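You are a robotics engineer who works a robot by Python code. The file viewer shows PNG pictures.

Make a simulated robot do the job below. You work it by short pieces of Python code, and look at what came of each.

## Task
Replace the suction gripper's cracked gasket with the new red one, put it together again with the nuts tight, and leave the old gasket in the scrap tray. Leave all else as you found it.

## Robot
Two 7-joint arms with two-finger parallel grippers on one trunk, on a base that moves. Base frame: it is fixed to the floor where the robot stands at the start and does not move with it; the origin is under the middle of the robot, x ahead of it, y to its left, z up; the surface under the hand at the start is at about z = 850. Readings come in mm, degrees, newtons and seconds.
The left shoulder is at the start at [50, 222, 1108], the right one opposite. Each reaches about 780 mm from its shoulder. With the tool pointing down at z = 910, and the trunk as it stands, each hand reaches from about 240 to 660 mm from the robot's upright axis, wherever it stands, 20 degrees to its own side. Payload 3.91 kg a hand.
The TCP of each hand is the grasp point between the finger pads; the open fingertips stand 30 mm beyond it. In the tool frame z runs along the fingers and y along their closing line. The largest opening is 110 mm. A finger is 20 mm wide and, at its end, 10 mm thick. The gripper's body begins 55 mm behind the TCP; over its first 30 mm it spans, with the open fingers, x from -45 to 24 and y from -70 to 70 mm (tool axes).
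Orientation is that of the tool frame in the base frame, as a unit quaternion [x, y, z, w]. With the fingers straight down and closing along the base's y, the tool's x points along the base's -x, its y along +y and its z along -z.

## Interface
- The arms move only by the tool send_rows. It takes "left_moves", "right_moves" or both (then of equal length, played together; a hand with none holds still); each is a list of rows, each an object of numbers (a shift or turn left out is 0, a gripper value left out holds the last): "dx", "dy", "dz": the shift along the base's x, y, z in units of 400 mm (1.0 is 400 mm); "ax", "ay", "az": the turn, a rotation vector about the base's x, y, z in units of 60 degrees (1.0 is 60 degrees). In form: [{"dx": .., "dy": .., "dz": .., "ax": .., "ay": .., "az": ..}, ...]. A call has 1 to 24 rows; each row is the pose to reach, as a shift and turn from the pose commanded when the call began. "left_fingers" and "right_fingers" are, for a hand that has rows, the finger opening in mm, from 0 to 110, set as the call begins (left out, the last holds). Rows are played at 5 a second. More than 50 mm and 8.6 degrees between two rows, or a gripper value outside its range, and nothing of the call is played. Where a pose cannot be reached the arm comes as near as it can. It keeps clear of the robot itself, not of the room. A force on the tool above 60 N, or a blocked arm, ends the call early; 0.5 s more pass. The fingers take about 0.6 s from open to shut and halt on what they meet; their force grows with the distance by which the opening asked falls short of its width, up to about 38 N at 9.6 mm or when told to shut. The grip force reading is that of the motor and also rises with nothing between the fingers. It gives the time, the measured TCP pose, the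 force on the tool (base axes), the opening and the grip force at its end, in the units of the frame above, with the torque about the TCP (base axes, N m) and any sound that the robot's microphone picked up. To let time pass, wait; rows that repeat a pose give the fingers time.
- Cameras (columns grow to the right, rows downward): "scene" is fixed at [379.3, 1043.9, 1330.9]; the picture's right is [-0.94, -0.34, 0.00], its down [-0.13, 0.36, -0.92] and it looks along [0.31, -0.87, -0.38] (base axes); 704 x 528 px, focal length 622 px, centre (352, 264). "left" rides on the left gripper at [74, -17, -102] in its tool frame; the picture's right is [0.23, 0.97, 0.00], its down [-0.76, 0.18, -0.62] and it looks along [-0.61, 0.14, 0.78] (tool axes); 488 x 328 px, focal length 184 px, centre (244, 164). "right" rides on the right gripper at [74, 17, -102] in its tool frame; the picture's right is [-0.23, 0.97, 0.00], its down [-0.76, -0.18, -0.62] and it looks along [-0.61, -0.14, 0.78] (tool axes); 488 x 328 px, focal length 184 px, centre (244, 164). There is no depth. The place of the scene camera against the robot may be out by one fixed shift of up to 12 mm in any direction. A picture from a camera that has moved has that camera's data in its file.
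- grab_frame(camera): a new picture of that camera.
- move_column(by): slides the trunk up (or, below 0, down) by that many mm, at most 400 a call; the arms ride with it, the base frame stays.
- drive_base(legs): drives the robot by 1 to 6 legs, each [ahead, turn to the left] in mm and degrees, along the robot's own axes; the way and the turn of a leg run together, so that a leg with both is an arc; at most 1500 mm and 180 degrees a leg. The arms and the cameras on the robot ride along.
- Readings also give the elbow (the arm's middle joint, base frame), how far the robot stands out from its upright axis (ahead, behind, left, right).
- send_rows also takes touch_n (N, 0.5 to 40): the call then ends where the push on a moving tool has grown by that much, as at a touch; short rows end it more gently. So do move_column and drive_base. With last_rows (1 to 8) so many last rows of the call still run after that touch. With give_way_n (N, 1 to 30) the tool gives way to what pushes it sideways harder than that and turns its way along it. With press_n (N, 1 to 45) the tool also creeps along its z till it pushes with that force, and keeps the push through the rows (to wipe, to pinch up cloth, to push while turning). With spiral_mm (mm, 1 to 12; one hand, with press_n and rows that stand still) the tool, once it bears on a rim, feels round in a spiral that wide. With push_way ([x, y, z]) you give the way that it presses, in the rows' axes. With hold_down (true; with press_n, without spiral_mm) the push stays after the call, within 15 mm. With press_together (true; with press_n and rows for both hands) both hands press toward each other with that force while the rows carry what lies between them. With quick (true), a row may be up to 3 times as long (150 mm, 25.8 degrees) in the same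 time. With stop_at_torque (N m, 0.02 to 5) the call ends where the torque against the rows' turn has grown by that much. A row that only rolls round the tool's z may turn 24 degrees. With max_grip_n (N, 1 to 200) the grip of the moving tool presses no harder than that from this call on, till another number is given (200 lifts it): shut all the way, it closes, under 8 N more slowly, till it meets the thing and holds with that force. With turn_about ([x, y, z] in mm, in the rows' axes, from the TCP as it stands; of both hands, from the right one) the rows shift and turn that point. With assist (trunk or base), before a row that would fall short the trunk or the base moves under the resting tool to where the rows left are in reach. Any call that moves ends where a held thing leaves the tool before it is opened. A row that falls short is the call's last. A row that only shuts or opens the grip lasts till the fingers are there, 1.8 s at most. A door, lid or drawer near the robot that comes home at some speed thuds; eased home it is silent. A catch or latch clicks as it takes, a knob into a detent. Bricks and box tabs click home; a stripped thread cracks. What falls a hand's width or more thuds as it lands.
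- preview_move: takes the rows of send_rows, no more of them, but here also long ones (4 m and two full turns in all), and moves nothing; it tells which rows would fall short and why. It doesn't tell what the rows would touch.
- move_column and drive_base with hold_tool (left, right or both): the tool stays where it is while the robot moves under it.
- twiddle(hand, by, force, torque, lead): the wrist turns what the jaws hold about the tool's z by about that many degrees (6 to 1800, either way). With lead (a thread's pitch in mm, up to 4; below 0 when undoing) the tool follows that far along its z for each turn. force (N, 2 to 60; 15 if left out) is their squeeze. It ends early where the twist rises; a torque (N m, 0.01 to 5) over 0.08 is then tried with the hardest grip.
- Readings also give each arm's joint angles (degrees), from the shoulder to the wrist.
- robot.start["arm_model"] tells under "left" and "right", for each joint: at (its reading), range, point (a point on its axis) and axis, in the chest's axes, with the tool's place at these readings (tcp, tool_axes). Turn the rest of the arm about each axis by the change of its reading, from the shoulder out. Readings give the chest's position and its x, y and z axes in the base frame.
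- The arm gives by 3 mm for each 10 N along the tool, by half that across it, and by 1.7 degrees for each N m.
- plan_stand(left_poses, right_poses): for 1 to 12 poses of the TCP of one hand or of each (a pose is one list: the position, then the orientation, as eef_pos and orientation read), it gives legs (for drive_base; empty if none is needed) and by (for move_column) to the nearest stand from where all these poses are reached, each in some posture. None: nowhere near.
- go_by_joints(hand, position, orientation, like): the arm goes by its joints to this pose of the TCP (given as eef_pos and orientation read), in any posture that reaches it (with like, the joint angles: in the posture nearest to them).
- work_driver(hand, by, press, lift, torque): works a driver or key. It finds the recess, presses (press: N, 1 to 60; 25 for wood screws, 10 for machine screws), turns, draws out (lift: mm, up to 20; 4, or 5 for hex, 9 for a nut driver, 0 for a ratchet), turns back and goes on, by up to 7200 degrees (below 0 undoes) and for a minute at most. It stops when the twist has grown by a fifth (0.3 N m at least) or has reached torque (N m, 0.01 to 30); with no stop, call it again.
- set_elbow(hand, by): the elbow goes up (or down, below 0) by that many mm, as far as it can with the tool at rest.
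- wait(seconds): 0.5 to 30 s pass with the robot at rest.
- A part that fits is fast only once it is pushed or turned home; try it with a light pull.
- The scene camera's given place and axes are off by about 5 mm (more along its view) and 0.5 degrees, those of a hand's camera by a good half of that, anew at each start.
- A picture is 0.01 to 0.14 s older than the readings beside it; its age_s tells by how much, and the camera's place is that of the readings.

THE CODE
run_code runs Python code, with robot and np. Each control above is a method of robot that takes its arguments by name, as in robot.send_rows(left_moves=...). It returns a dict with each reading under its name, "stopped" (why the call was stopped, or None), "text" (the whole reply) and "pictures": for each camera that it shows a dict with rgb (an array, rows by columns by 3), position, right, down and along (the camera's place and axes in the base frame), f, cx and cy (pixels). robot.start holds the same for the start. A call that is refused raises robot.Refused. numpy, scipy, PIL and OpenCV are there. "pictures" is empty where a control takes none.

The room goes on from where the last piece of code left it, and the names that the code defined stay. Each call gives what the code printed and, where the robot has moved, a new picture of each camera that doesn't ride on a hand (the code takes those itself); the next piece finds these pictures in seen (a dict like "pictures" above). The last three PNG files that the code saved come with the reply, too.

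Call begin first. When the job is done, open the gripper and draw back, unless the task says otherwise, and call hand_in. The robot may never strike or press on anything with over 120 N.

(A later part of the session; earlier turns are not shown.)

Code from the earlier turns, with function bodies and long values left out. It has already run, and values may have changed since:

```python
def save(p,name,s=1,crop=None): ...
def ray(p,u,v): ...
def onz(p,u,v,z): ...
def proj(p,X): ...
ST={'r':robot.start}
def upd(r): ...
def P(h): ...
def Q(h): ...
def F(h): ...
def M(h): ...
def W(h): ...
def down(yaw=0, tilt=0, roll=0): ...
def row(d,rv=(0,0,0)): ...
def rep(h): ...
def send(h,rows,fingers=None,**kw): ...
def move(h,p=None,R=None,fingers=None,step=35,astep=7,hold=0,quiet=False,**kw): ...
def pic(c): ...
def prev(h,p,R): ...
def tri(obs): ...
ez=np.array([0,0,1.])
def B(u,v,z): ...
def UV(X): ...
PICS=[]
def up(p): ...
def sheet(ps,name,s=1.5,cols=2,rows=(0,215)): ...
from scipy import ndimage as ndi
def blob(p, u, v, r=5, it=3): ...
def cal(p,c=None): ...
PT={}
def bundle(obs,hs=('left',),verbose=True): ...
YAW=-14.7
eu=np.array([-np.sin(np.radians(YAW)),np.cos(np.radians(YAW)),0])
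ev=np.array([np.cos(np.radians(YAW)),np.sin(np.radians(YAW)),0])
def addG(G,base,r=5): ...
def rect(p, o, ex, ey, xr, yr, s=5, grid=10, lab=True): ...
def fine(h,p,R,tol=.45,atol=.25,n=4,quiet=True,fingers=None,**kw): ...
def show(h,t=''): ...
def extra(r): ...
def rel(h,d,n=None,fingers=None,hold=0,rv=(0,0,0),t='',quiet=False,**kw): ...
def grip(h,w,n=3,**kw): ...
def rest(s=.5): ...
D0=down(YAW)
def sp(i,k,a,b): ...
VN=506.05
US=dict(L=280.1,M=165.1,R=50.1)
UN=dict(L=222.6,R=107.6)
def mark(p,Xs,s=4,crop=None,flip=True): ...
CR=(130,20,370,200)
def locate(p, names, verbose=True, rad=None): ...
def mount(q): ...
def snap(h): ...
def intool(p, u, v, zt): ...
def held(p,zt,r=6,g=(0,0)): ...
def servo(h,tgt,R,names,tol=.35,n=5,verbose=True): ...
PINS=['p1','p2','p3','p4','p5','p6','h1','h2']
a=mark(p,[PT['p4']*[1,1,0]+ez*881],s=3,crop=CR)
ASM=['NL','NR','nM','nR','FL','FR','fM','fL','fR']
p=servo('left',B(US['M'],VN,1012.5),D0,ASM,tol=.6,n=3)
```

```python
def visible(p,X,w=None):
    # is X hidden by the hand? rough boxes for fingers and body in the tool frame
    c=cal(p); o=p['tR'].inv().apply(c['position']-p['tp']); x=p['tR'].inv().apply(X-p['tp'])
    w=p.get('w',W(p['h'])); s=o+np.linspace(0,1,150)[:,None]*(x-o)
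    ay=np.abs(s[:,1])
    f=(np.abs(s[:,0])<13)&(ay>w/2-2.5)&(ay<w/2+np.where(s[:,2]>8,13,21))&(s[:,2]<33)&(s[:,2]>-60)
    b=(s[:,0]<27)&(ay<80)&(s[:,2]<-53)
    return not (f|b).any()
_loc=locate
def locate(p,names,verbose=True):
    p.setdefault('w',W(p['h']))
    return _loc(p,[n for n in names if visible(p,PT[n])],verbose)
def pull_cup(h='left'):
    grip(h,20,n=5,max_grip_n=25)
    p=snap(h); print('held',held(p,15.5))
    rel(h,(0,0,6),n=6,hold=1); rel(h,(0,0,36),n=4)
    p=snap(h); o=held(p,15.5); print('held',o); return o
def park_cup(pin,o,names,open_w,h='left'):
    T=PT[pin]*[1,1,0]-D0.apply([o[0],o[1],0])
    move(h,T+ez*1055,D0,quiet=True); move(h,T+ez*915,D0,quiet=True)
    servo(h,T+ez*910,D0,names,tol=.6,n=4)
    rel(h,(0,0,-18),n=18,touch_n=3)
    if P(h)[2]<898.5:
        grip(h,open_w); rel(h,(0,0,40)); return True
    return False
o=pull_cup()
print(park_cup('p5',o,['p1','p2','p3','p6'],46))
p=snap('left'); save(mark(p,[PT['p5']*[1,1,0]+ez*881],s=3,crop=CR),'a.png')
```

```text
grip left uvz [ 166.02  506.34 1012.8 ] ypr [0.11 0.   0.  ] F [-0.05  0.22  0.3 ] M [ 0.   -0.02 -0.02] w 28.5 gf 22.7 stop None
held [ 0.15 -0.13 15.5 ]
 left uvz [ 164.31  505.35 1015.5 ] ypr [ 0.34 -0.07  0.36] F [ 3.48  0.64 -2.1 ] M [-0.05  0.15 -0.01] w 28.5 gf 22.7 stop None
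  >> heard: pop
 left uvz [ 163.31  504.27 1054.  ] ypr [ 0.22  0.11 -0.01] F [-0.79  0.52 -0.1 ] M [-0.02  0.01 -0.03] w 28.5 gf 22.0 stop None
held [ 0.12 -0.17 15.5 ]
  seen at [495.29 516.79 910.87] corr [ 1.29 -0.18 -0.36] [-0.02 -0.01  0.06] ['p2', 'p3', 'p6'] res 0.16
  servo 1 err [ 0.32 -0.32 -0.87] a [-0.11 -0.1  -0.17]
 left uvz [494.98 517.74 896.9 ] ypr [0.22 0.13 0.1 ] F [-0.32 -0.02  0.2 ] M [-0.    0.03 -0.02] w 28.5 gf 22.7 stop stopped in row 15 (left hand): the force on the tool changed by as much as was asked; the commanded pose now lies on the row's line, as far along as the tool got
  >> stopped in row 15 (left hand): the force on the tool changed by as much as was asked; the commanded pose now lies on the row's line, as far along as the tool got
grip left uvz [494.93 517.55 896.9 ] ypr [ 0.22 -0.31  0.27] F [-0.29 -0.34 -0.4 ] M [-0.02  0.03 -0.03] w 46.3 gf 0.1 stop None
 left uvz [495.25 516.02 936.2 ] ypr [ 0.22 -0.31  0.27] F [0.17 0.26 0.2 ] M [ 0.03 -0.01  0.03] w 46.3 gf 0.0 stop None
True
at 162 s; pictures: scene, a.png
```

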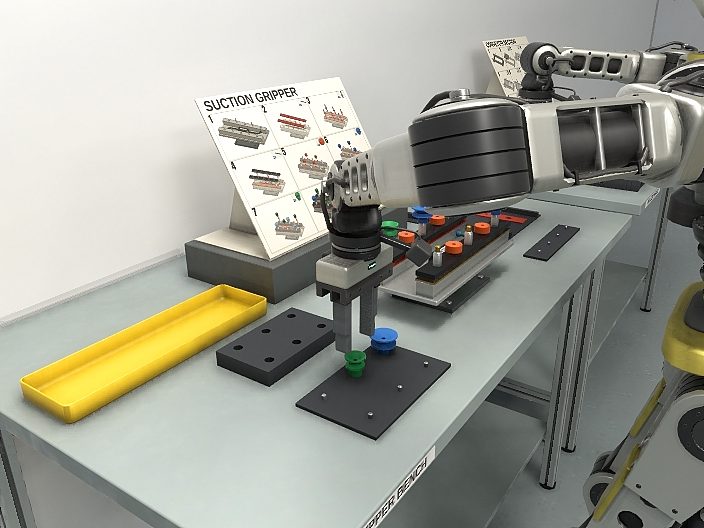

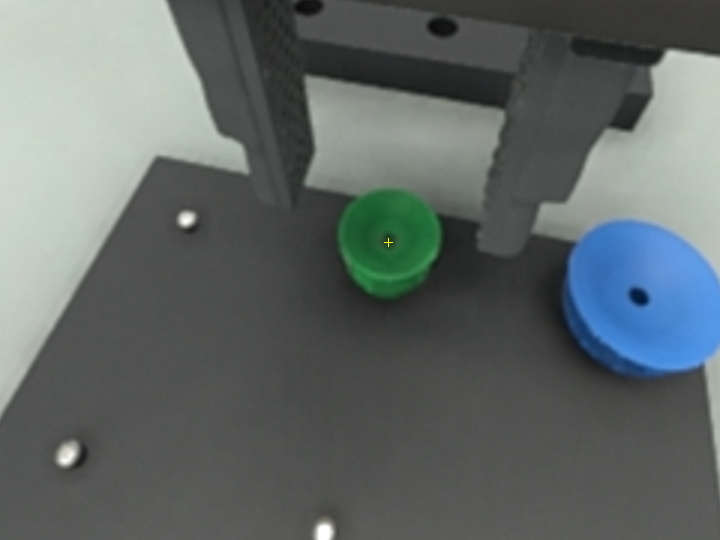

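```python
move('right',B(-260,520,1060),D0,quiet=True)
move('left',B(495,510,1060),D0,quiet=True)
move('left',B(US['R'],VN,1060),D0,fingers=58,quiet=True)
ASM=['NL','NR','nR','FL','FR','fM','fL','fR']
p=servo('left',B(US['R'],VN,1040),D0,ASM,tol=.9,n=3)
rel('left',(0,0,-28))
p=servo('left',B(US['R'],VN,1012.5),D0,ASM,tol=.6,n=3)
o=pull_cup()
print(park_cup('p6',o,['p1','p2','p3'],56))
p=snap('left'); save(mark(p,[PT['p6']*[1,1,0]+ez*881],s=3,crop=CR),'a.png')
```

```text
seen at [  49.66  506.61 1039.52] corr [-0.65  0.64 -0.1 ] [-0.04 -0.03 -0.14] ['NL', 'NR', 'nR'] res 0.16
  servo 2 err [ 0.44 -0.56  0.48] a [0.15 0.11 0.27]
 left uvz [  50.95  505.52 1011.5 ] ypr [-0.23 -0.13 -0.1 ] F [ 0.53 -0.35  0.6 ] M [ 0.01 -0.01 -0.01] w 58.3 gf 0.1 stop None
  seen at [  50.39  505.63 1011.59] corr [-0.15 -0.01 -0.17] [-0.02 -0.01 -0.08] ['NL', 'NR', 'nR'] res 0.15
  servo 0 err [-0.29  0.42  0.91] a [0.16 0.1  0.25]
grip left uvz [  50.71  505.79 1011.9 ] ypr [-0.23 -0.13 -0.1 ] F [-0.85 -0.09 -0.3 ] M [ 0.04 -0.    0.04] w 40.3 gf 22.6 stop None
held [-1.1  -0.15 15.5 ]
 left uvz [  50.71  506.2  1016.6 ] ypr [-0.23 -0.13 -0.1 ] F [ 0.31 -0.39 -1.3 ] M [ 0.02 -0.04  0.04] w 40.3 gf 22.7 stop None
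  >> heard: pop
 left uvz [  50.63  505.09 1053.4 ] ypr [-0.23 -0.13 -0.1 ] F [-0.19  0.05 -1.  ] M [-0.02 -0.   -0.04] w 40.3 gf 22.5 stop None
held [-1.14 -0.18 15.5 ]
  seen at [567.45 514.43 909.25] corr [ 0.77 -0.06  0.02] [ 0.02 -0.   -0.04] ['p3'] res 0.05
  servo 3 err [-0.03  0.41  0.75] a [-0.01  0.12  0.18]
 left uvz [567.47 514.65 895.6 ] ypr [-0.23 -0.11  0.01] F [ 1.23 -0.43  0.5 ] M [ 0.01 -0.01 -0.01] w 40.3 gf 21.8 stop stopped in row 16 (left hand): the force on the tool changed by as much as was asked; the commanded pose now lies on the row's line, as far along as the tool got
  >> stopped in row 16 (left hand): the force on the tool changed by as much as was asked; the commanded pose now lies on the row's line, as far along as the tool got
grip left uvz [567.47 514.65 895.5 ] ypr [-0.23 -0.11  0.01] F [-0.09  0.44 -0.1 ] M [-0.   -0.01 -0.03] w 56.1 gf 0.1 stop None
 left uvz [568.   512.34 937.8 ] ypr [-0.23 -0.23  0.03] F [-0.52  0.76  0.1 ] M [-0.03 -0.02 -0.03] w 56.1 gf 0.0 stop None
True
at 190 s; pictures: scene, a.png
```

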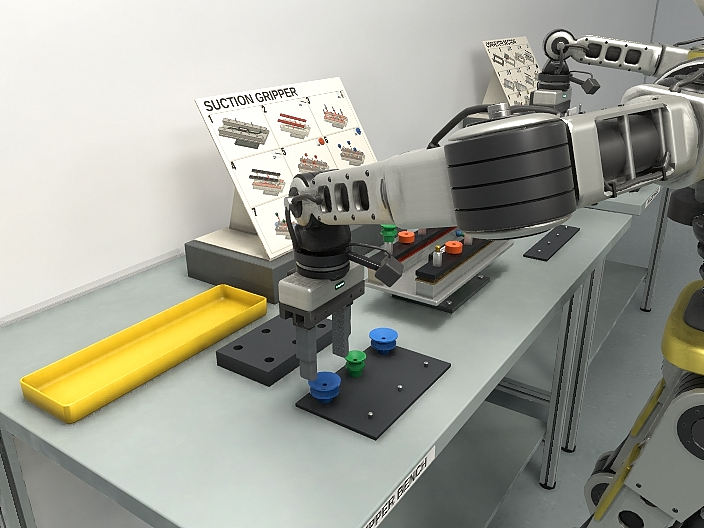

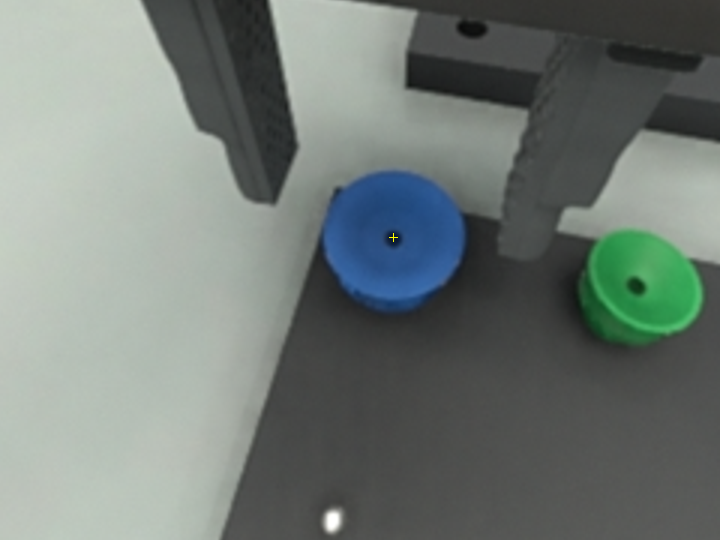

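```python
move('left',B(520,500,1080),D0,quiet=True)
D90=down(YAW-90)
move('right',B(-100,506,1070),down(YAW-45),fingers=44,quiet=True)
move('right',B(UN['R'],VN,1070),D90,quiet=True)
ASM=['NL','NR','FL','FR','fM','fL','fR']
rest();p0=snap('right');locate(p0,ASM)
move('right',B(UN['R'],VN,1020),D90,quiet=True)
p1=servo('right',B(UN['R'],VN,1020),D90,ASM,tol=.7,n=3)
rel('right',(0,0,-32),n=4,touch_n=5)
p=servo('right',B(UN['R'],VN,987),D90,ASM,tol=.5,n=4)
print(ST['r']['right_joint angles'])
save(np.hstack([mark(q,[PT[n] for n in ASM],s=3,crop=CR) for q in (p1,p)]),'a.png')
```

```text
seen at [ 106.7   507.84 1068.51] corr [-0.29 -0.68  0.21] [-0.02  0.02 -0.01] ['NR', 'FR', 'fM', 'fR'] res 0.12
  seen at [ 107.61  505.58 1019.76] corr [-0.81 -0.63 -0.38] [-0.    0.04  0.05] ['NR', 'FR', 'fM'] res 0.17
  servo 2 err [-0.01  0.47  0.24] a [-0.06 -0.06 -0.01]
 right uvz [110.09 506.34 988.9 ] ypr [-90.    -0.02  -0.16] F [-0.03 -0.51  0.  ] M [ 0.01 -0.01  0.  ] w 43.9 gf 0.1 stop None
  seen at [107.32 506.37 986.48] corr [-0.29 -1.46  0.17] [-0. -0. -0.] ['NR', 'FR'] res 0.11
  servo 2 err [ 0.28 -0.32  0.52] a [-0.01 -0.07 -0.06]
[83.5, 26.2, -88.8, 109.6, -96.0, 90.3, -7.1]
at 203 s; pictures: scene, a.png
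```

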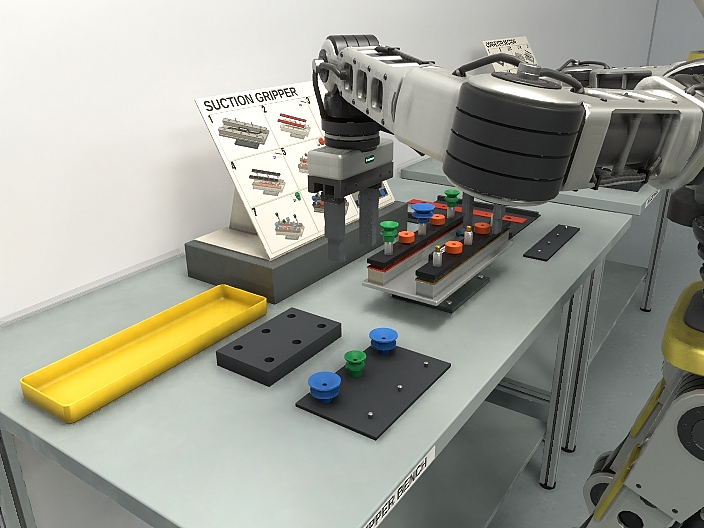

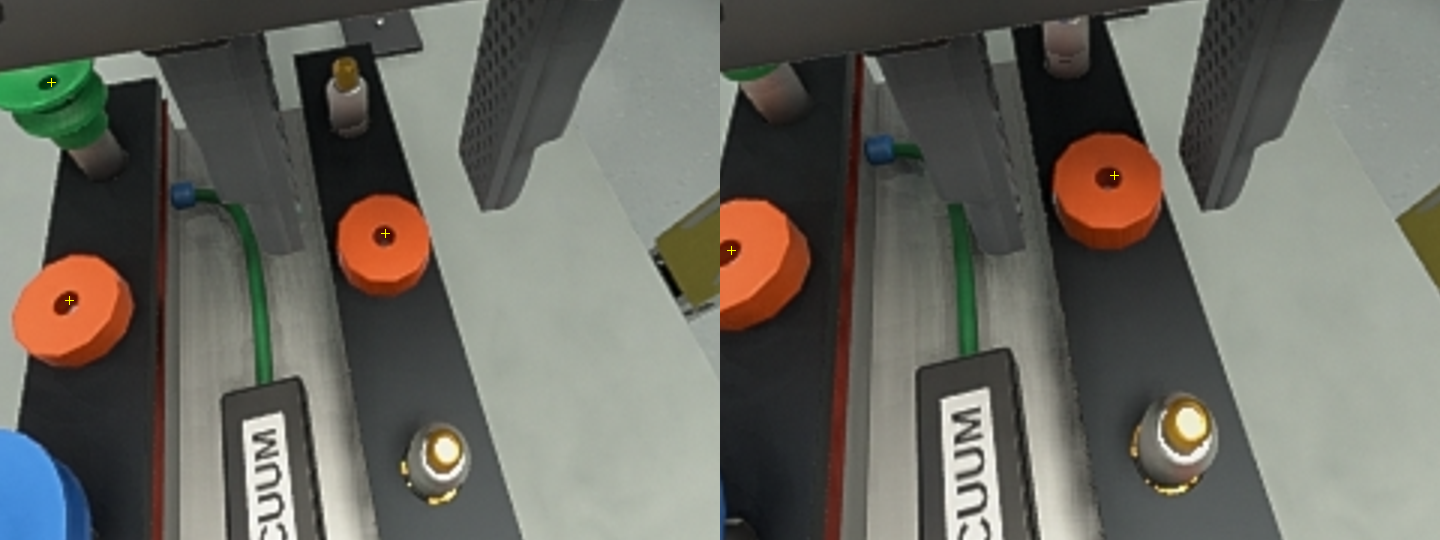

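```python
NUT0=PICS[-1]
grip('right',0,n=4,max_grip_n=200)
for i in range(6):
    rel('right',(0,0,0),rv=(0,0,1.5),n=1,hold=2)
for i in range(4):
    rel('right',(0,0,0),rv=(0,0,6),n=2,hold=2)
p=snap('right');save(np.hstack([mark(q,[PT[n] for n in ASM],s=3,crop=CR) for q in (NUT0,p)]),'a.png')
```

```text
grip right uvz [107.65 507.29 985.9 ] ypr [-90.    -0.02  -0.16] F [-1.1  -3.02 -0.2 ] M [ 0.01 -0.    0.  ] w 27.0 gf 37.6 stop None
 right uvz [107.77 507.36 985.9 ] ypr [-88.95  -0.09  -0.07] F [-0.79 -3.    1.2 ] M [-0.03 -0.01 -0.31] w 27.0 gf 37.9 stop None
 right uvz [108.09 507.38 985.9 ] ypr [-87.64  -0.09  -0.07] F [-1.01 -3.04  0.5 ] M [-0.01 -0.02 -0.32] w 27.0 gf 38.1 stop None
 right uvz [108.59 506.94 985.7 ] ypr [-86.01  -0.02  -0.16] F [ 1.47 -2.66 -0.7 ] M [ 0.01 -0.01 -0.3 ] w 26.5 gf 37.6 stop None
 right uvz [108.88 506.86 985.6 ] ypr [-84.47   0.06  -0.25] F [ 1.29 -3.75  0.8 ] M [ 0.01  0.05 -0.29] w 26.5 gf 37.5 stop None
 right uvz [108.57 506.84 985.7 ] ypr [-82.84   0.06  -0.25] F [ 1.6  -2.18 -0.3 ] M [-0.01 -0.02 -0.28] w 26.4 gf 38.3 stop None
 right uvz [108.16 506.84 985.7 ] ypr [-81.3    0.23  -0.26] F [ 1.66 -1.16 -0.2 ] M [ 0.02  0.   -0.22] w 26.1 gf 38.4 stop None
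 right uvz [108.37 506.48 987.  ] ypr [-74.98   0.32  -0.16] F [ 0.2  -3.57  0.4 ] M [ 0.14  0.01 -0.1 ] w 25.8 gf 37.9 stop None
 right uvz [108.76 506.38 987.  ] ypr [-69.14   0.09  -0.24] F [ 0.37 -3.3   0.1 ] M [-0.08  0.05 -0.2 ] w 25.4 gf 37.8 stop None
 right uvz [108.56 506.43 987.1 ] ypr [-63.86   0.44  -0.36] F [ 1.63 -3.63  0.6 ] M [ 0.26 -0.11 -0.47] w 25.2 gf 37.6 stop None
 right uvz [108.54 506.33 987.1 ] ypr [-57.57   0.28  -0.2 ] F [ 1.17 -3.82  0.3 ] M [ 0.19 -0.09 -0.49] w 25.2 gf 38.3 stop None
at 212 s; pictures: scene, a.png
```

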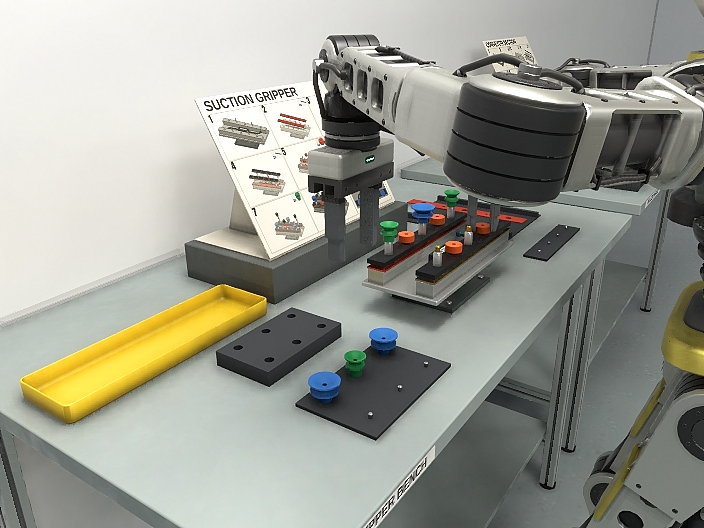

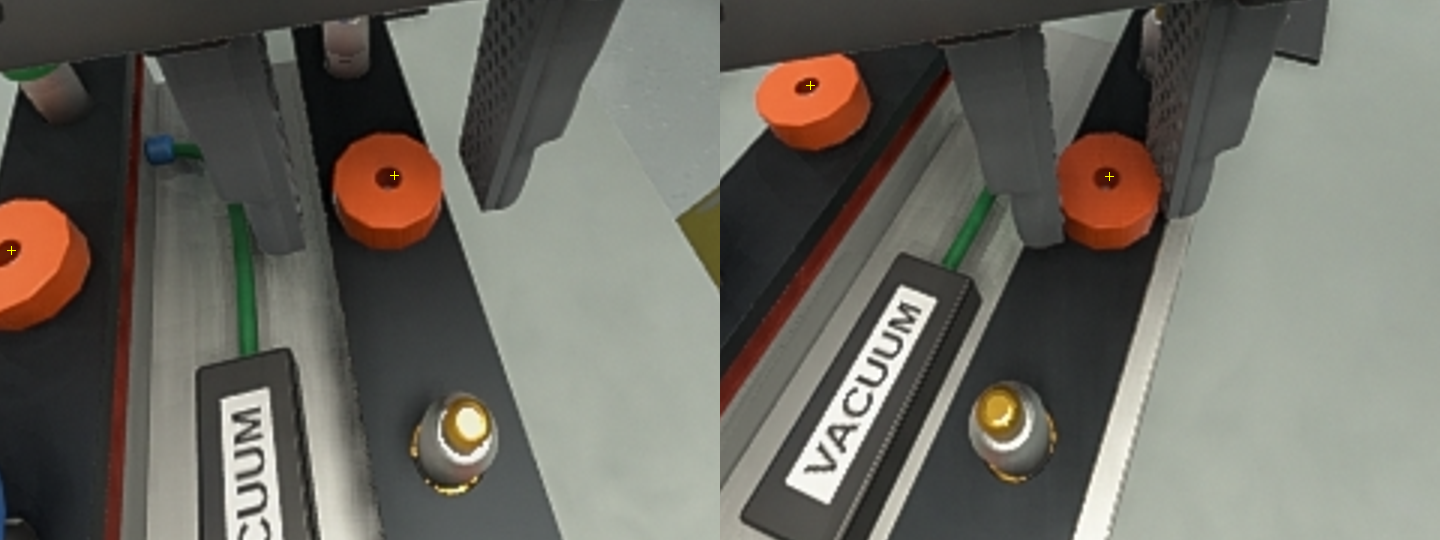

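```python
ims=[]
for i in range(8):
    rel('right',(0,0,0),rv=(0,0,10),n=2,hold=2)
    if i%2: ims.append(rect(snap('right'),B(0,0,969.6),-eu,ev,(-132,-83),(482,530),7,grid=0))
save(np.hstack(ims),'a.png')
```

```text
right uvz [108.51 506.23 987.1 ] ypr [-47.4    0.24  -0.28] F [ 0.39 -4.03  0.1 ] M [ 0.16 -0.15 -0.29] w 25.2 gf 38.0 stop None
 right uvz [108.39 506.16 987.1 ] ypr [-36.89   0.26  -0.25] F [ 0.01 -5.48  1.1 ] M [ 0.16 -0.13 -0.16] w 25.2 gf 38.4 stop None
 right uvz [108.37 506.07 987.1 ] ypr [-27.14   0.17  -0.19] F [ 1.89 -2.67 -0.7 ] M [ 0.24 -0.15 -0.18] w 25.2 gf 37.8 stop None
 right uvz [108.37 506.07 987.2 ] ypr [-17.1    0.13  -0.39] F [-1.5  -1.78 -0.4 ] M [ 0.08  0.01 -0.15] w 25.2 gf 38.1 stop None
 right uvz [108.24 505.99 987.2 ] ypr [-7.2   0.07 -0.25] F [-2.3  -4.05  0.5 ] M [ 0.16 -0.07 -0.09] w 25.2 gf 38.1 stop None
 right uvz [108.15 506.02 987.2 ] ypr [ 3.11  0.42 -0.39] F [-2.32 -5.7  -0.1 ] M [ 0.04 -0.05 -0.11] w 25.2 gf 37.9 stop None
 right uvz [108.1  506.24 986.4 ] ypr [13.32  0.34 -0.23] F [-2.52 -3.68 -0.5 ] M [ 0.13 -0.06 -0.06] w 25.2 gf 38.6 stop None
 right uvz [108.03 506.36 986.5 ] ypr [22.85  0.37 -0.32] F [-3.08 -3.85 -0.3 ] M [ 0.09 -0.08  0.  ] w 25.2 gf 38.6 stop None
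at 219 s; pictures: scene, a.png
```

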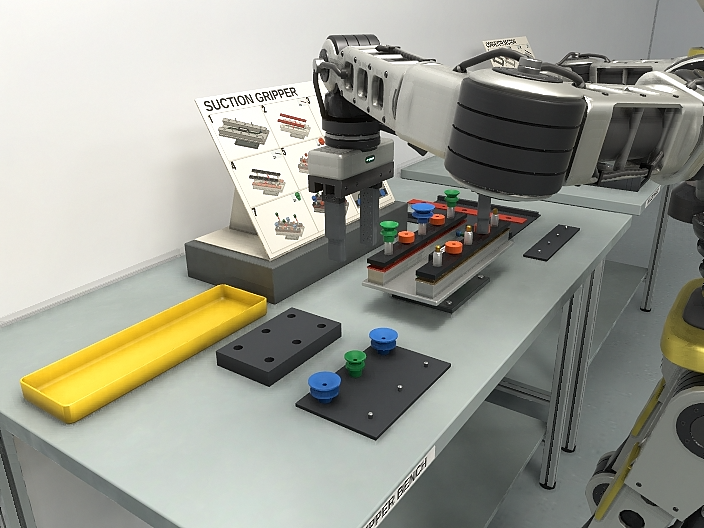

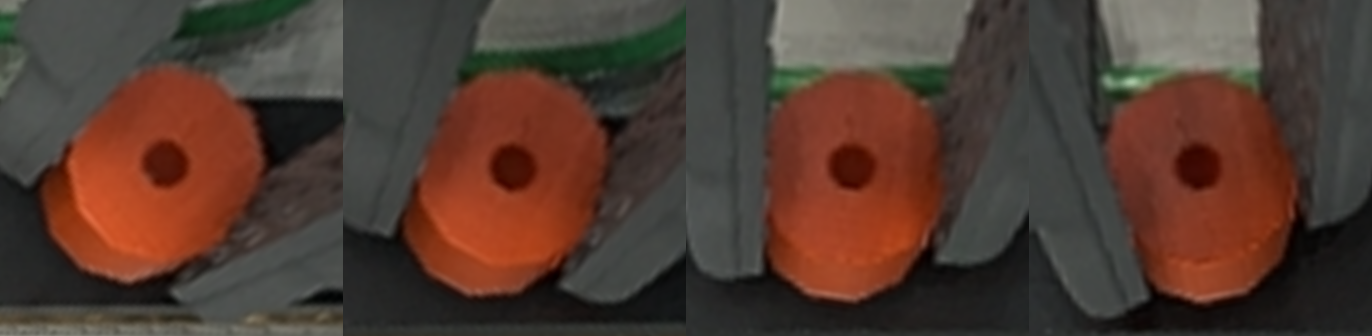

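```python
rel('right',(-.3,-.6,0),n=2)
grip('right',40)
rel('right',(0,0,0),rv=(0,0,-110),n=14,hold=1)
p=servo('right',B(UN['R'],VN-.3,987),D90,['NR','FR'],tol=.5,n=3)
r=upd(robot.twiddle(hand='right',by=-720,force=15,lead=-1.0)); show('right'); extra(r)
rest();p=snap('right');locate(p,['FR','fM','NL','FL'])
save(np.hstack([mark(q,[PT[n] for n in ASM],s=3,crop=CR) for q in (NUT0,p)]),'a.png')
```

```text
right uvz [108.   506.26 986.5 ] ypr [23.07  0.25 -0.33] F [-0.62 -1.59  0.7 ] M [ 0.08 -0.04  0.  ] w 25.2 gf 38.6 stop None
grip right uvz [107.42 506.   988.7 ] ypr [23.53  0.25 -0.33] F [-0.53 -0.07  0.  ] M [0.02 0.03 0.01] w 40.0 gf 0.1 stop None
 right uvz [108.01 506.68 986.5 ] ypr [-86.75   0.09   0.07] F [-0.37 -0.21  0.4 ] M [-0.01 -0.02 -0.02] w 40.0 gf 0.0 stop None
  seen at [107.31 505.74 987.27] corr [-1.19 -1.08  0.13] [-0.01  0.   -0.04] ['NR', 'FR'] res 0.05
  servo 2 err [ 0.29  0.01 -0.27] a [-0.19 -0.   -0.2 ]
 right uvz [108.44 505.94 989.7 ] ypr [-89.52  -0.43  -0.19] F [-1.06  0.69  0.1 ] M [-0.    0.02  0.01] w 42.3 gf 0.2 stop None
  >> fingers rolled: -720.0 | strokes: 6
  seen at [106.93 506.01 989.85] corr [-1.1  -0.53  0.08] [-0.01 -0.   -0.08] ['FR'] res 0.07
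at 285 s; pictures: scene, a.png
```

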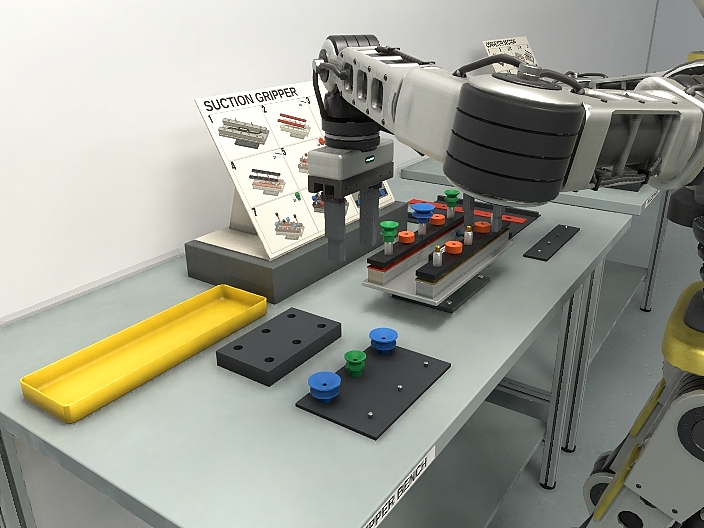

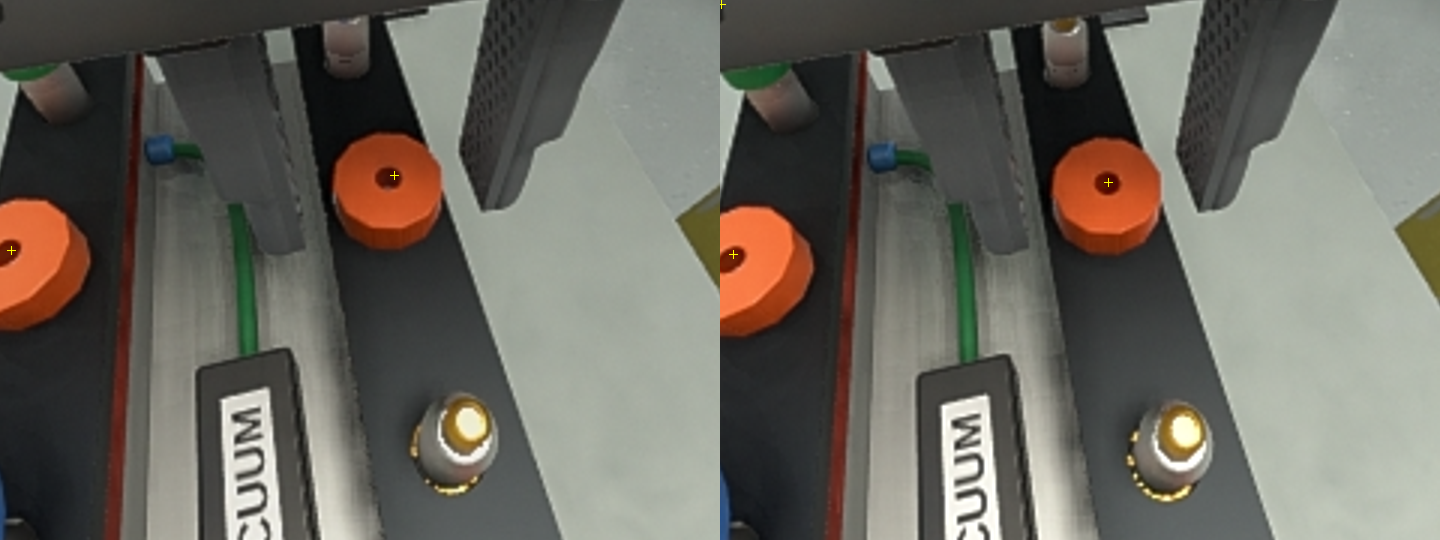

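```python
def axis_z(p,name,zg,r=7):
    c=p['fix']; X=PT[name]*[1,1,0]+ez*zg
    q=blob(p,*proj(c,X),r); zs=np.arange(zg-8,zg+8,.05)
    d=np.linalg.norm(proj(c,PT[name]*[1,1,0]+zs[:,None]*ez)-q,axis=1); return zs[d.argmin()].round(2),d.min().round(2)
# barb of the middle stem as a further fixed spot
def barb_px(p,X,r=9):
    u,v=proj(p.get('fix') or cal(p),X); im=p['rgb'].astype(float); yy,xx=np.mgrid[:328,:488]+.5
    m=(np.hypot(xx-u,yy-v)<r)&(im[...,0]-im[...,2]>45); m=ndi.binary_fill_holes(m); return xx[m].mean(),yy[m].mean()
for q in (NUT0,p):
    locate(q,['FR']); print(axis_z(q,'NR',971), 'barb',barb_px(q,B(165.1,VN,983),12), 'FR',blob(q,*proj(q['fix'],PT['FR']),7))
```

```text
  seen at [107.18 506.61 986.23] corr [-0.42 -1.22 -0.09] [ 0.    0.02 -0.03] ['FR'] res 0.05
(np.float64(969.3), np.float64(0.45)) barb (np.float64(214.31447963800906), np.float64(58.40045248868778)) FR (np.float64(368.23708290047773), np.float64(115.61954209163825))
  seen at [106.93 506.01 989.85] corr [-1.1  -0.53  0.08] [-0.01 -0.   -0.08] ['FR'] res 0.07
(np.float64(971.15), np.float64(0.07)) barb (np.float64(216.0), np.float64(56.06306306306306)) FR (np.float64(366.5501832865539), np.float64(113.32651140445431))
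at 285 s; pictures: none, as the robot has not moved
```

```python
r=upd(robot.twiddle(hand='right',by=-1800,force=15,lead=-1.0)); show('right'); extra(r)
rest();p=snap('right');locate(p,['FR','fM','NL','FL'])
save(np.hstack([mark(q,[PT[n] for n in ASM],s=3,crop=CR) for q in (NUT0,p)]),'a.png')
```

```text
right uvz [107.72 506.75 997.  ] ypr [50.33  0.79 -0.59] F [-0.7   0.49 -0.3 ] M [ 0.01 -0.    0.02] w 27.2 gf 14.0 stop it has come off its thread and is still held
  >> fingers rolled: -680.0 | strokes: 5 | stopped: it has come off its thread and is still held
  seen at [107.08 506.94 996.7 ] corr [0. 0. 0.] [0. 0. 0.] [] res None
at 332 s; pictures: scene, a.png
```

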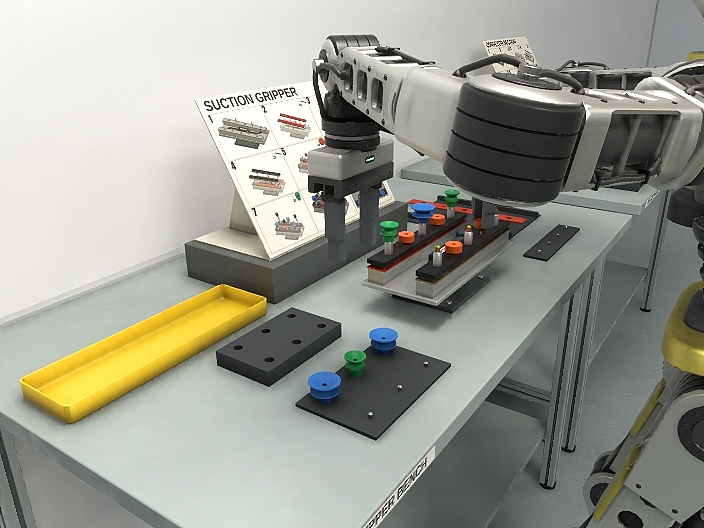

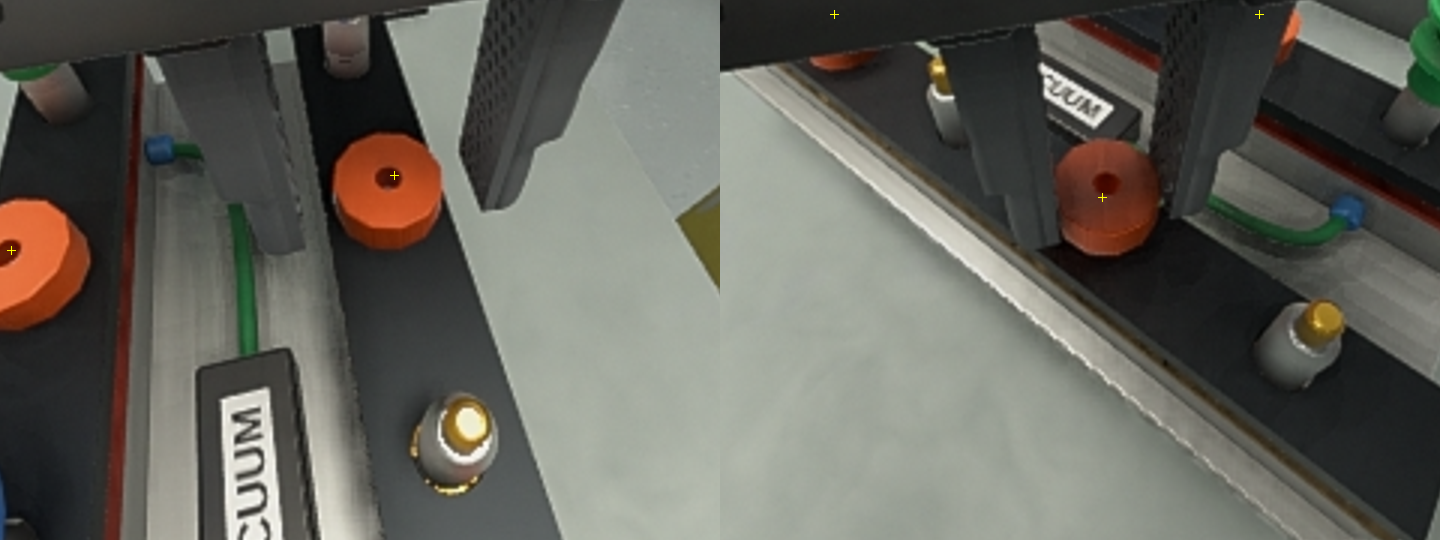

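```python
rel('right',(0,0,12),n=6,hold=1)
move('right',B(107.6,506,1050),down(YAW+20),quiet=True)
move('right',B(107.6,520,1050),D0,quiet=True)
rest();p=snap('right');locate(p,['FR','fR','NL','fM']);o=held(p,18.7,r=7);print(o)
a=mark(p,[PT[n] for n in ASM],s=3,crop=CR)
move('right',B(-94.5,461.4,1050),D0,quiet=True)
move('right',B(-94.5,461.4,910),D0,quiet=True)
T=PT['q1']*[1,1,0]-D0.apply([o[0],o[1],0])
p=servo('right',T+ez*905,D0,['q2','q3','q4'],tol=.5,n=4)
save(np.hstack([a,mark(p,[PT[n] for n in ['q1','q2','q3']],s=3,crop=(90,20,330,200))]),'a.png')
```

```text
right uvz [ 108.63  505.48 1008.8 ] ypr [50.33  0.79 -0.59] F [ 0.06  0.61 -0.6 ] M [ 0.01 -0.01  0.03] w 26.9 gf 36.5 stop None
  seen at [ 107.86  520.56 1050.83] corr [-0.35 -0.2  -0.09] [-0.03  0.02  0.03] ['NL'] res 0.05
[ 0.93  0.4  18.7 ]
  seen at [-94.31 462.25 904.88] corr [0.33 0.83 0.33] [-0.08  0.01 -0.  ] ['q2', 'q3', 'q4'] res 0.27
  servo 3 err [-0.62  0.12  0.12] a [-0.13 -0.18  0.06]
at 343 s; pictures: scene, a.png
```

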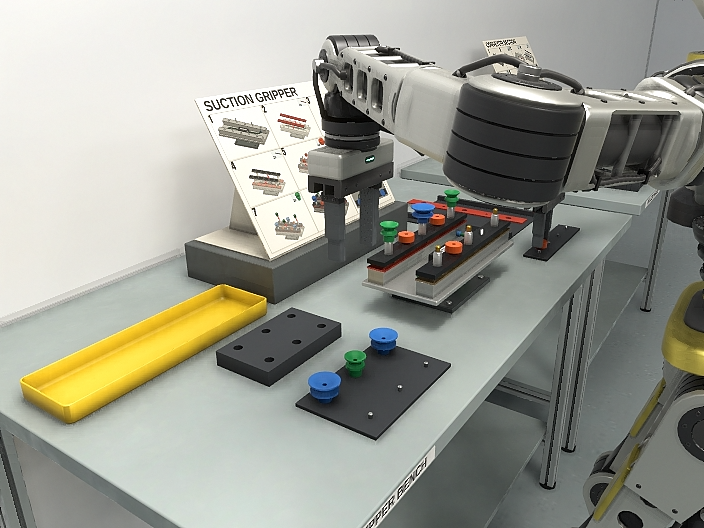

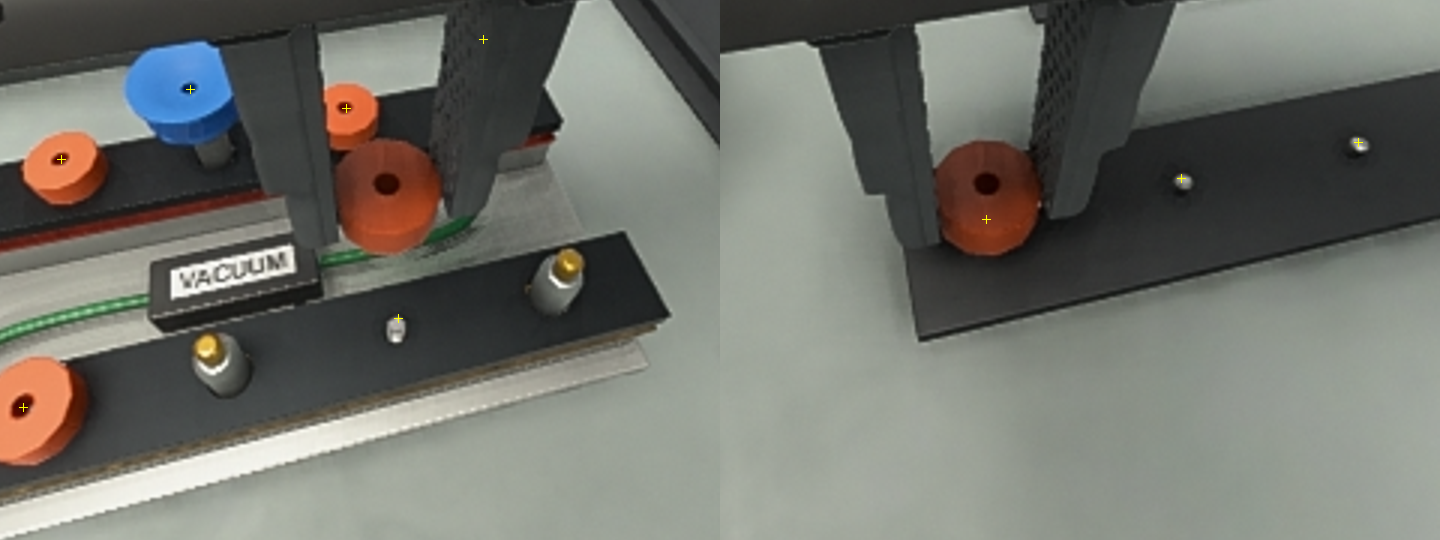

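```python
rel('right',(-0.4,0,-20),n=20,touch_n=3)
rest();p=snap('right');locate(p,['q2','q3','q4']);print(held(p,18.7,r=7))
save(pic('scene'),'b.png',8,(500,200,600,280))
```

```text
right uvz [-94.31 459.78 895.4 ] ypr [-0.12  0.13  0.1 ] F [-0.26  0.59 -0.4 ] M [-0.03 -0.01 -0.02] w 26.9 gf 36.9 stop stopped in row 12 (right hand): the force on the tool changed by as much as was asked; the commanded pose now lies on the row's line, as far along as the tool got
  >> stopped in row 12 (right hand): the force on the tool changed by as much as was asked; the commanded pose now lies on the row's line, as far along as the tool got
  seen at [-94.1  461.48 895.93] corr [0.41 0.71 0.04] [-0.03 -0.    0.07] ['q2', 'q3', 'q4'] res 0.22
[ 0.88  0.28 18.7 ]
at 347 s; pictures: scene, b.png
```

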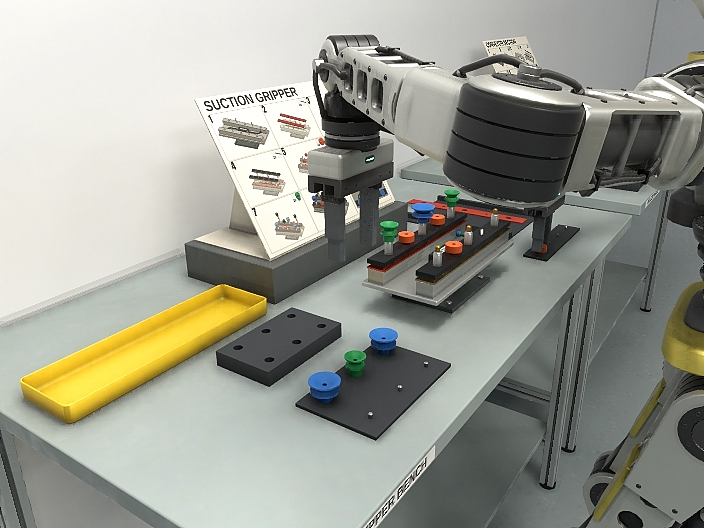

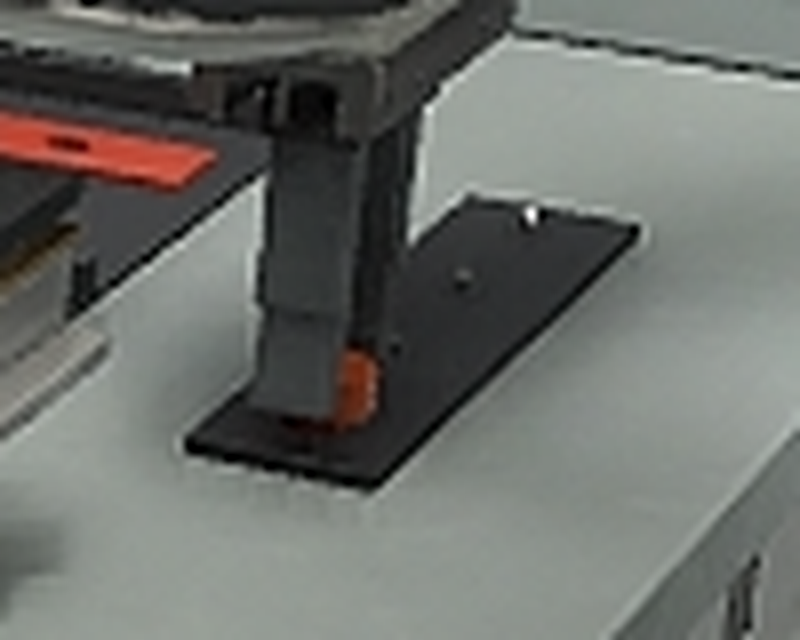

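```python
rel('right',(0,0,1.5),n=1);rel('right',(-.8,.9,0),n=1,hold=1)
r=rel('right',(0,0,0),n=3,press_n=5,spiral_mm=3)
rest();p=snap('right');locate(p,['q2','q3','q4']);print(held(p,18.7,r=7))
save(pic('scene'),'b.png',8,(500,200,600,280))
```

```text
right uvz [-93.73 459.63 897.7 ] ypr [-0.12  0.24  0.08] F [-0.89  0.54 -0.4 ] M [0.01 0.01 0.03] w 26.9 gf 36.2 stop None
 right uvz [-94.32 461.75 898.1 ] ypr [-0.12  0.14  0.21] F [-0.36  0.2   0.1 ] M [ 0.02 -0.05 -0.01] w 26.9 gf 36.1 stop None
 right uvz [-95.98 460.12 895.3 ] ypr [-0.12 -0.78  0.22] F [-0.06  0.95  0.  ] M [-0.05  0.    0.03] w 26.9 gf 36.8 stop stopped in row 3 (right hand): it sank and bears again, or is held from two sides; the commanded pose is now the measured one
  >> the right tool went since the first touch: [-1.6, 0.1, 0.1] | stopped in row 3 (right hand): it sank and bears again, or is held from two sides; the commanded pose is now the measured one
  seen at [-95.47 460.57 895.96] corr [0.57 0.74 0.09] [-0.03 -0.    0.07] ['q2', 'q3', 'q4'] res 0.41
[ 0.85  0.33 18.7 ]
at 355 s; pictures: scene, b.png
```

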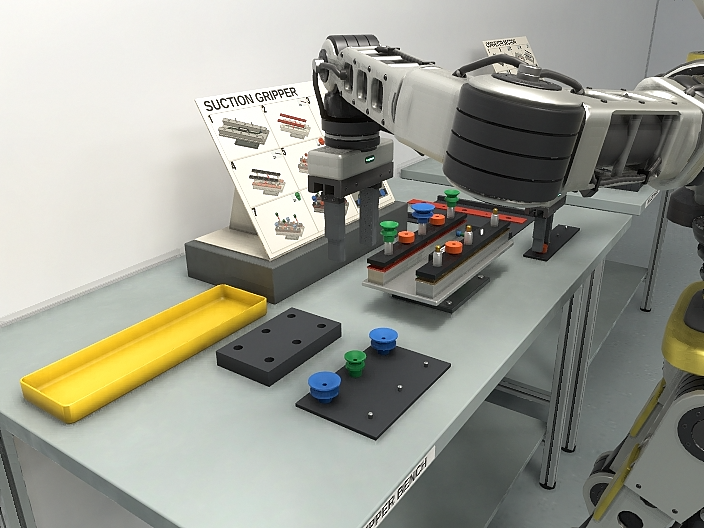

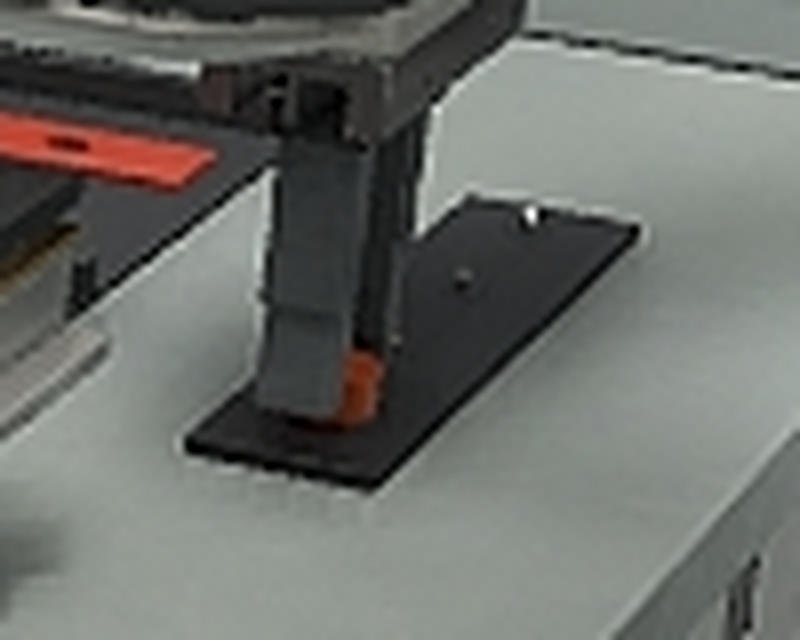

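```python
move('right',None,D0,quiet=True,hold=1); show('right')
for d in [(1.5,0,0),(1.5,0,0),(-3,0,0),(-1.5,0,0),(1.5,0,0),(0,1.5,0),(0,1.5,0),(0,-3,0),(0,-1.5,0),(0,1.5,0)]:
    rel('right',d,n=1,hold=2,t=str(d))
```

```text
right uvz [-96.08 460.55 895.4 ] ypr [-0.   -0.07  0.36] F [ 2.73  1.35 -0.2 ] M [-0.09  0.08 -0.02] w 26.9 gf 36.3 stop None
(1.5, 0, 0) right uvz [-94.96 460.47 895.9 ] ypr [-0.23 -0.23  0.03] F [-0.85  2.29 -1.3 ] M [-0.1  -0.05  0.02] w 26.9 gf 36.3 stop None
(1.5, 0, 0) right uvz [-93.2  459.28 896.  ] ypr [-0.23 -0.13 -0.1 ] F [-1.88  1.11 -0.4 ] M [-0.05 -0.09 -0.04] w 26.9 gf 36.1 stop None
(-3, 0, 0) right uvz [-94.75 459.69 895.2 ] ypr [-0.12 -0.1   0.13] F [-0.78  1.76  0.7 ] M [-0.1  -0.    0.03] w 26.9 gf 36.1 stop None
(-1.5, 0, 0) right uvz [-95.16 459.7  895.7 ] ypr [-0.01 -0.3   0.38] F [ 2.93  4.09 -0.6 ] M [-0.12  0.08 -0.01] w 26.9 gf 36.1 stop None
(1.5, 0, 0) right uvz [-95.07 459.67 895.7 ] ypr [-0.01 -0.28  0.5 ] F [1.48 2.09 0.8 ] M [-0.08  0.06  0.02] w 26.9 gf 36.9 stop None
(0, 1.5, 0) right uvz [-94.92 459.84 895.7 ] ypr [-0.12  0.01  0.11] F [0.59 1.08 0.8 ] M [-0.06  0.06  0.03] w 26.9 gf 35.9 stop None
(0, 1.5, 0) right uvz [-95.45 462.15 896.4 ] ypr [-0.12  0.14  0.21] F [ 0.26 -1.   -0.7 ] M [0.06 0.   0.02] w 26.9 gf 36.3 stop None
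(0, -3, 0) right uvz [-95.62 459.92 896.6 ] ypr [-0.12 -0.08  0.24] F [1.31 1.83 0.2 ] M [-0.05  0.    0.02] w 26.9 gf 36.2 stop None
(0, -1.5, 0) right uvz [-95.48 459.67 896.7 ] ypr [-0.23 -0.42  0.29] F [ 0.42  4.75 -0.6 ] M [-0.15  0.04 -0.04] w 26.9 gf 36.3 stop None
(0, 1.5, 0) right uvz [-95.55 459.8  896.7 ] ypr [-0.12 -0.17  0.48] F [ 1.97  2.79 -0.6 ] M [-0.09  0.09 -0.01] w 26.9 gf 36.4 stop None
at 362 s; pictures: scene
```

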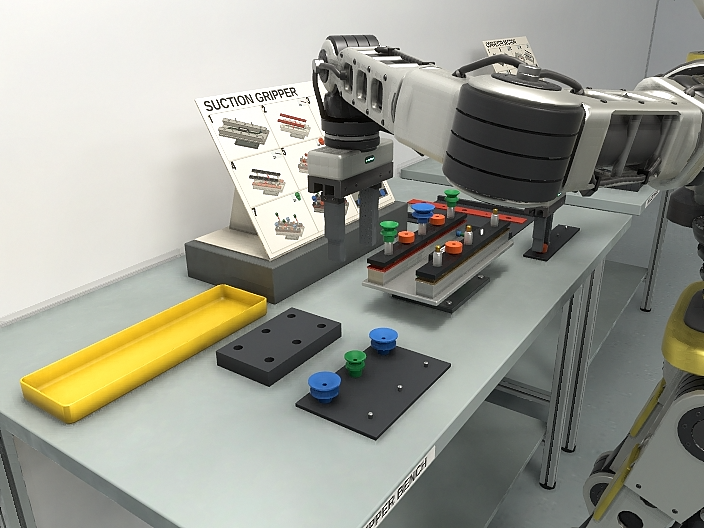

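```python
rel('right',(0.4,1.2,0),n=1,hold=2)
rel('right',(0,0,-8),n=12,touch_n=3)
grip('right',42)
rest();p=snap('right');locate(p,['q2','q3','q4']);print(held(p,18.7,r=7))
a=mark(p,[PT[n] for n in ['q1','q2','q3']],s=3,crop=(90,20,330,200))
rel('right',(0,0,40))
rest();p=snap('right');locate(p,['q2','q3','q4']);print(axis_z(p,'q1',876,r=6))
save(np.hstack([a,mark(p,[PT[n] for n in ['q1','q2','q3']],s=3,crop=(90,20,330,200))]),'a.png')
save(pic('scene'),'b.png',8,(500,200,600,280))
```

```text
right uvz [-95.5  459.99 896.7 ] ypr [-0.12  0.03  0.23] F [-0.37  1.75 -0.1 ] M [0.01 0.02 0.01] w 26.9 gf 37.1 stop None
 right uvz [-95.5  459.99 896.4 ] ypr [-0.12  0.03  0.23] F [-0.03 -0.92  0.4 ] M [ 0.   -0.03 -0.03] w 26.9 gf 36.2 stop stopped in row 2 (right hand): the force on the tool changed by as much as was asked; the commanded pose now lies on the row's line, as far along as the tool got
  >> stopped in row 2 (right hand): the force on the tool changed by as much as was asked; the commanded pose now lies on the row's line, as far along as the tool got
grip right uvz [-95.5  459.99 896.4 ] ypr [-0.12  0.03  0.23] F [-0.46  0.22  0.2 ] M [ 0.01 -0.01  0.03] w 41.9 gf 0.0 stop None
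  seen at [-95.22 460.91 896.23] corr [0.11 0.52 0.12] [-0.02 -0.    0.06] ['q2', 'q3', 'q4'] res 0.43
[ 0.86  0.74 18.7 ]
 right uvz [-95.75 461.4  935.3 ] ypr [-0.12  0.03  0.23] F [ 0.18 -0.88 -0.4 ] M [ 0.05 -0.03 -0.01] w 41.9 gf 0.0 stop None
  seen at [-95.51 461.83 936.16] corr [-0.01  0.4   0.15] [-0.04 -0.01  0.02] ['q2', 'q3', 'q4'] res 0.46
(np.float64(874.8), np.float64(0.67))
at 366 s; pictures: scene, a.png, b.png
```

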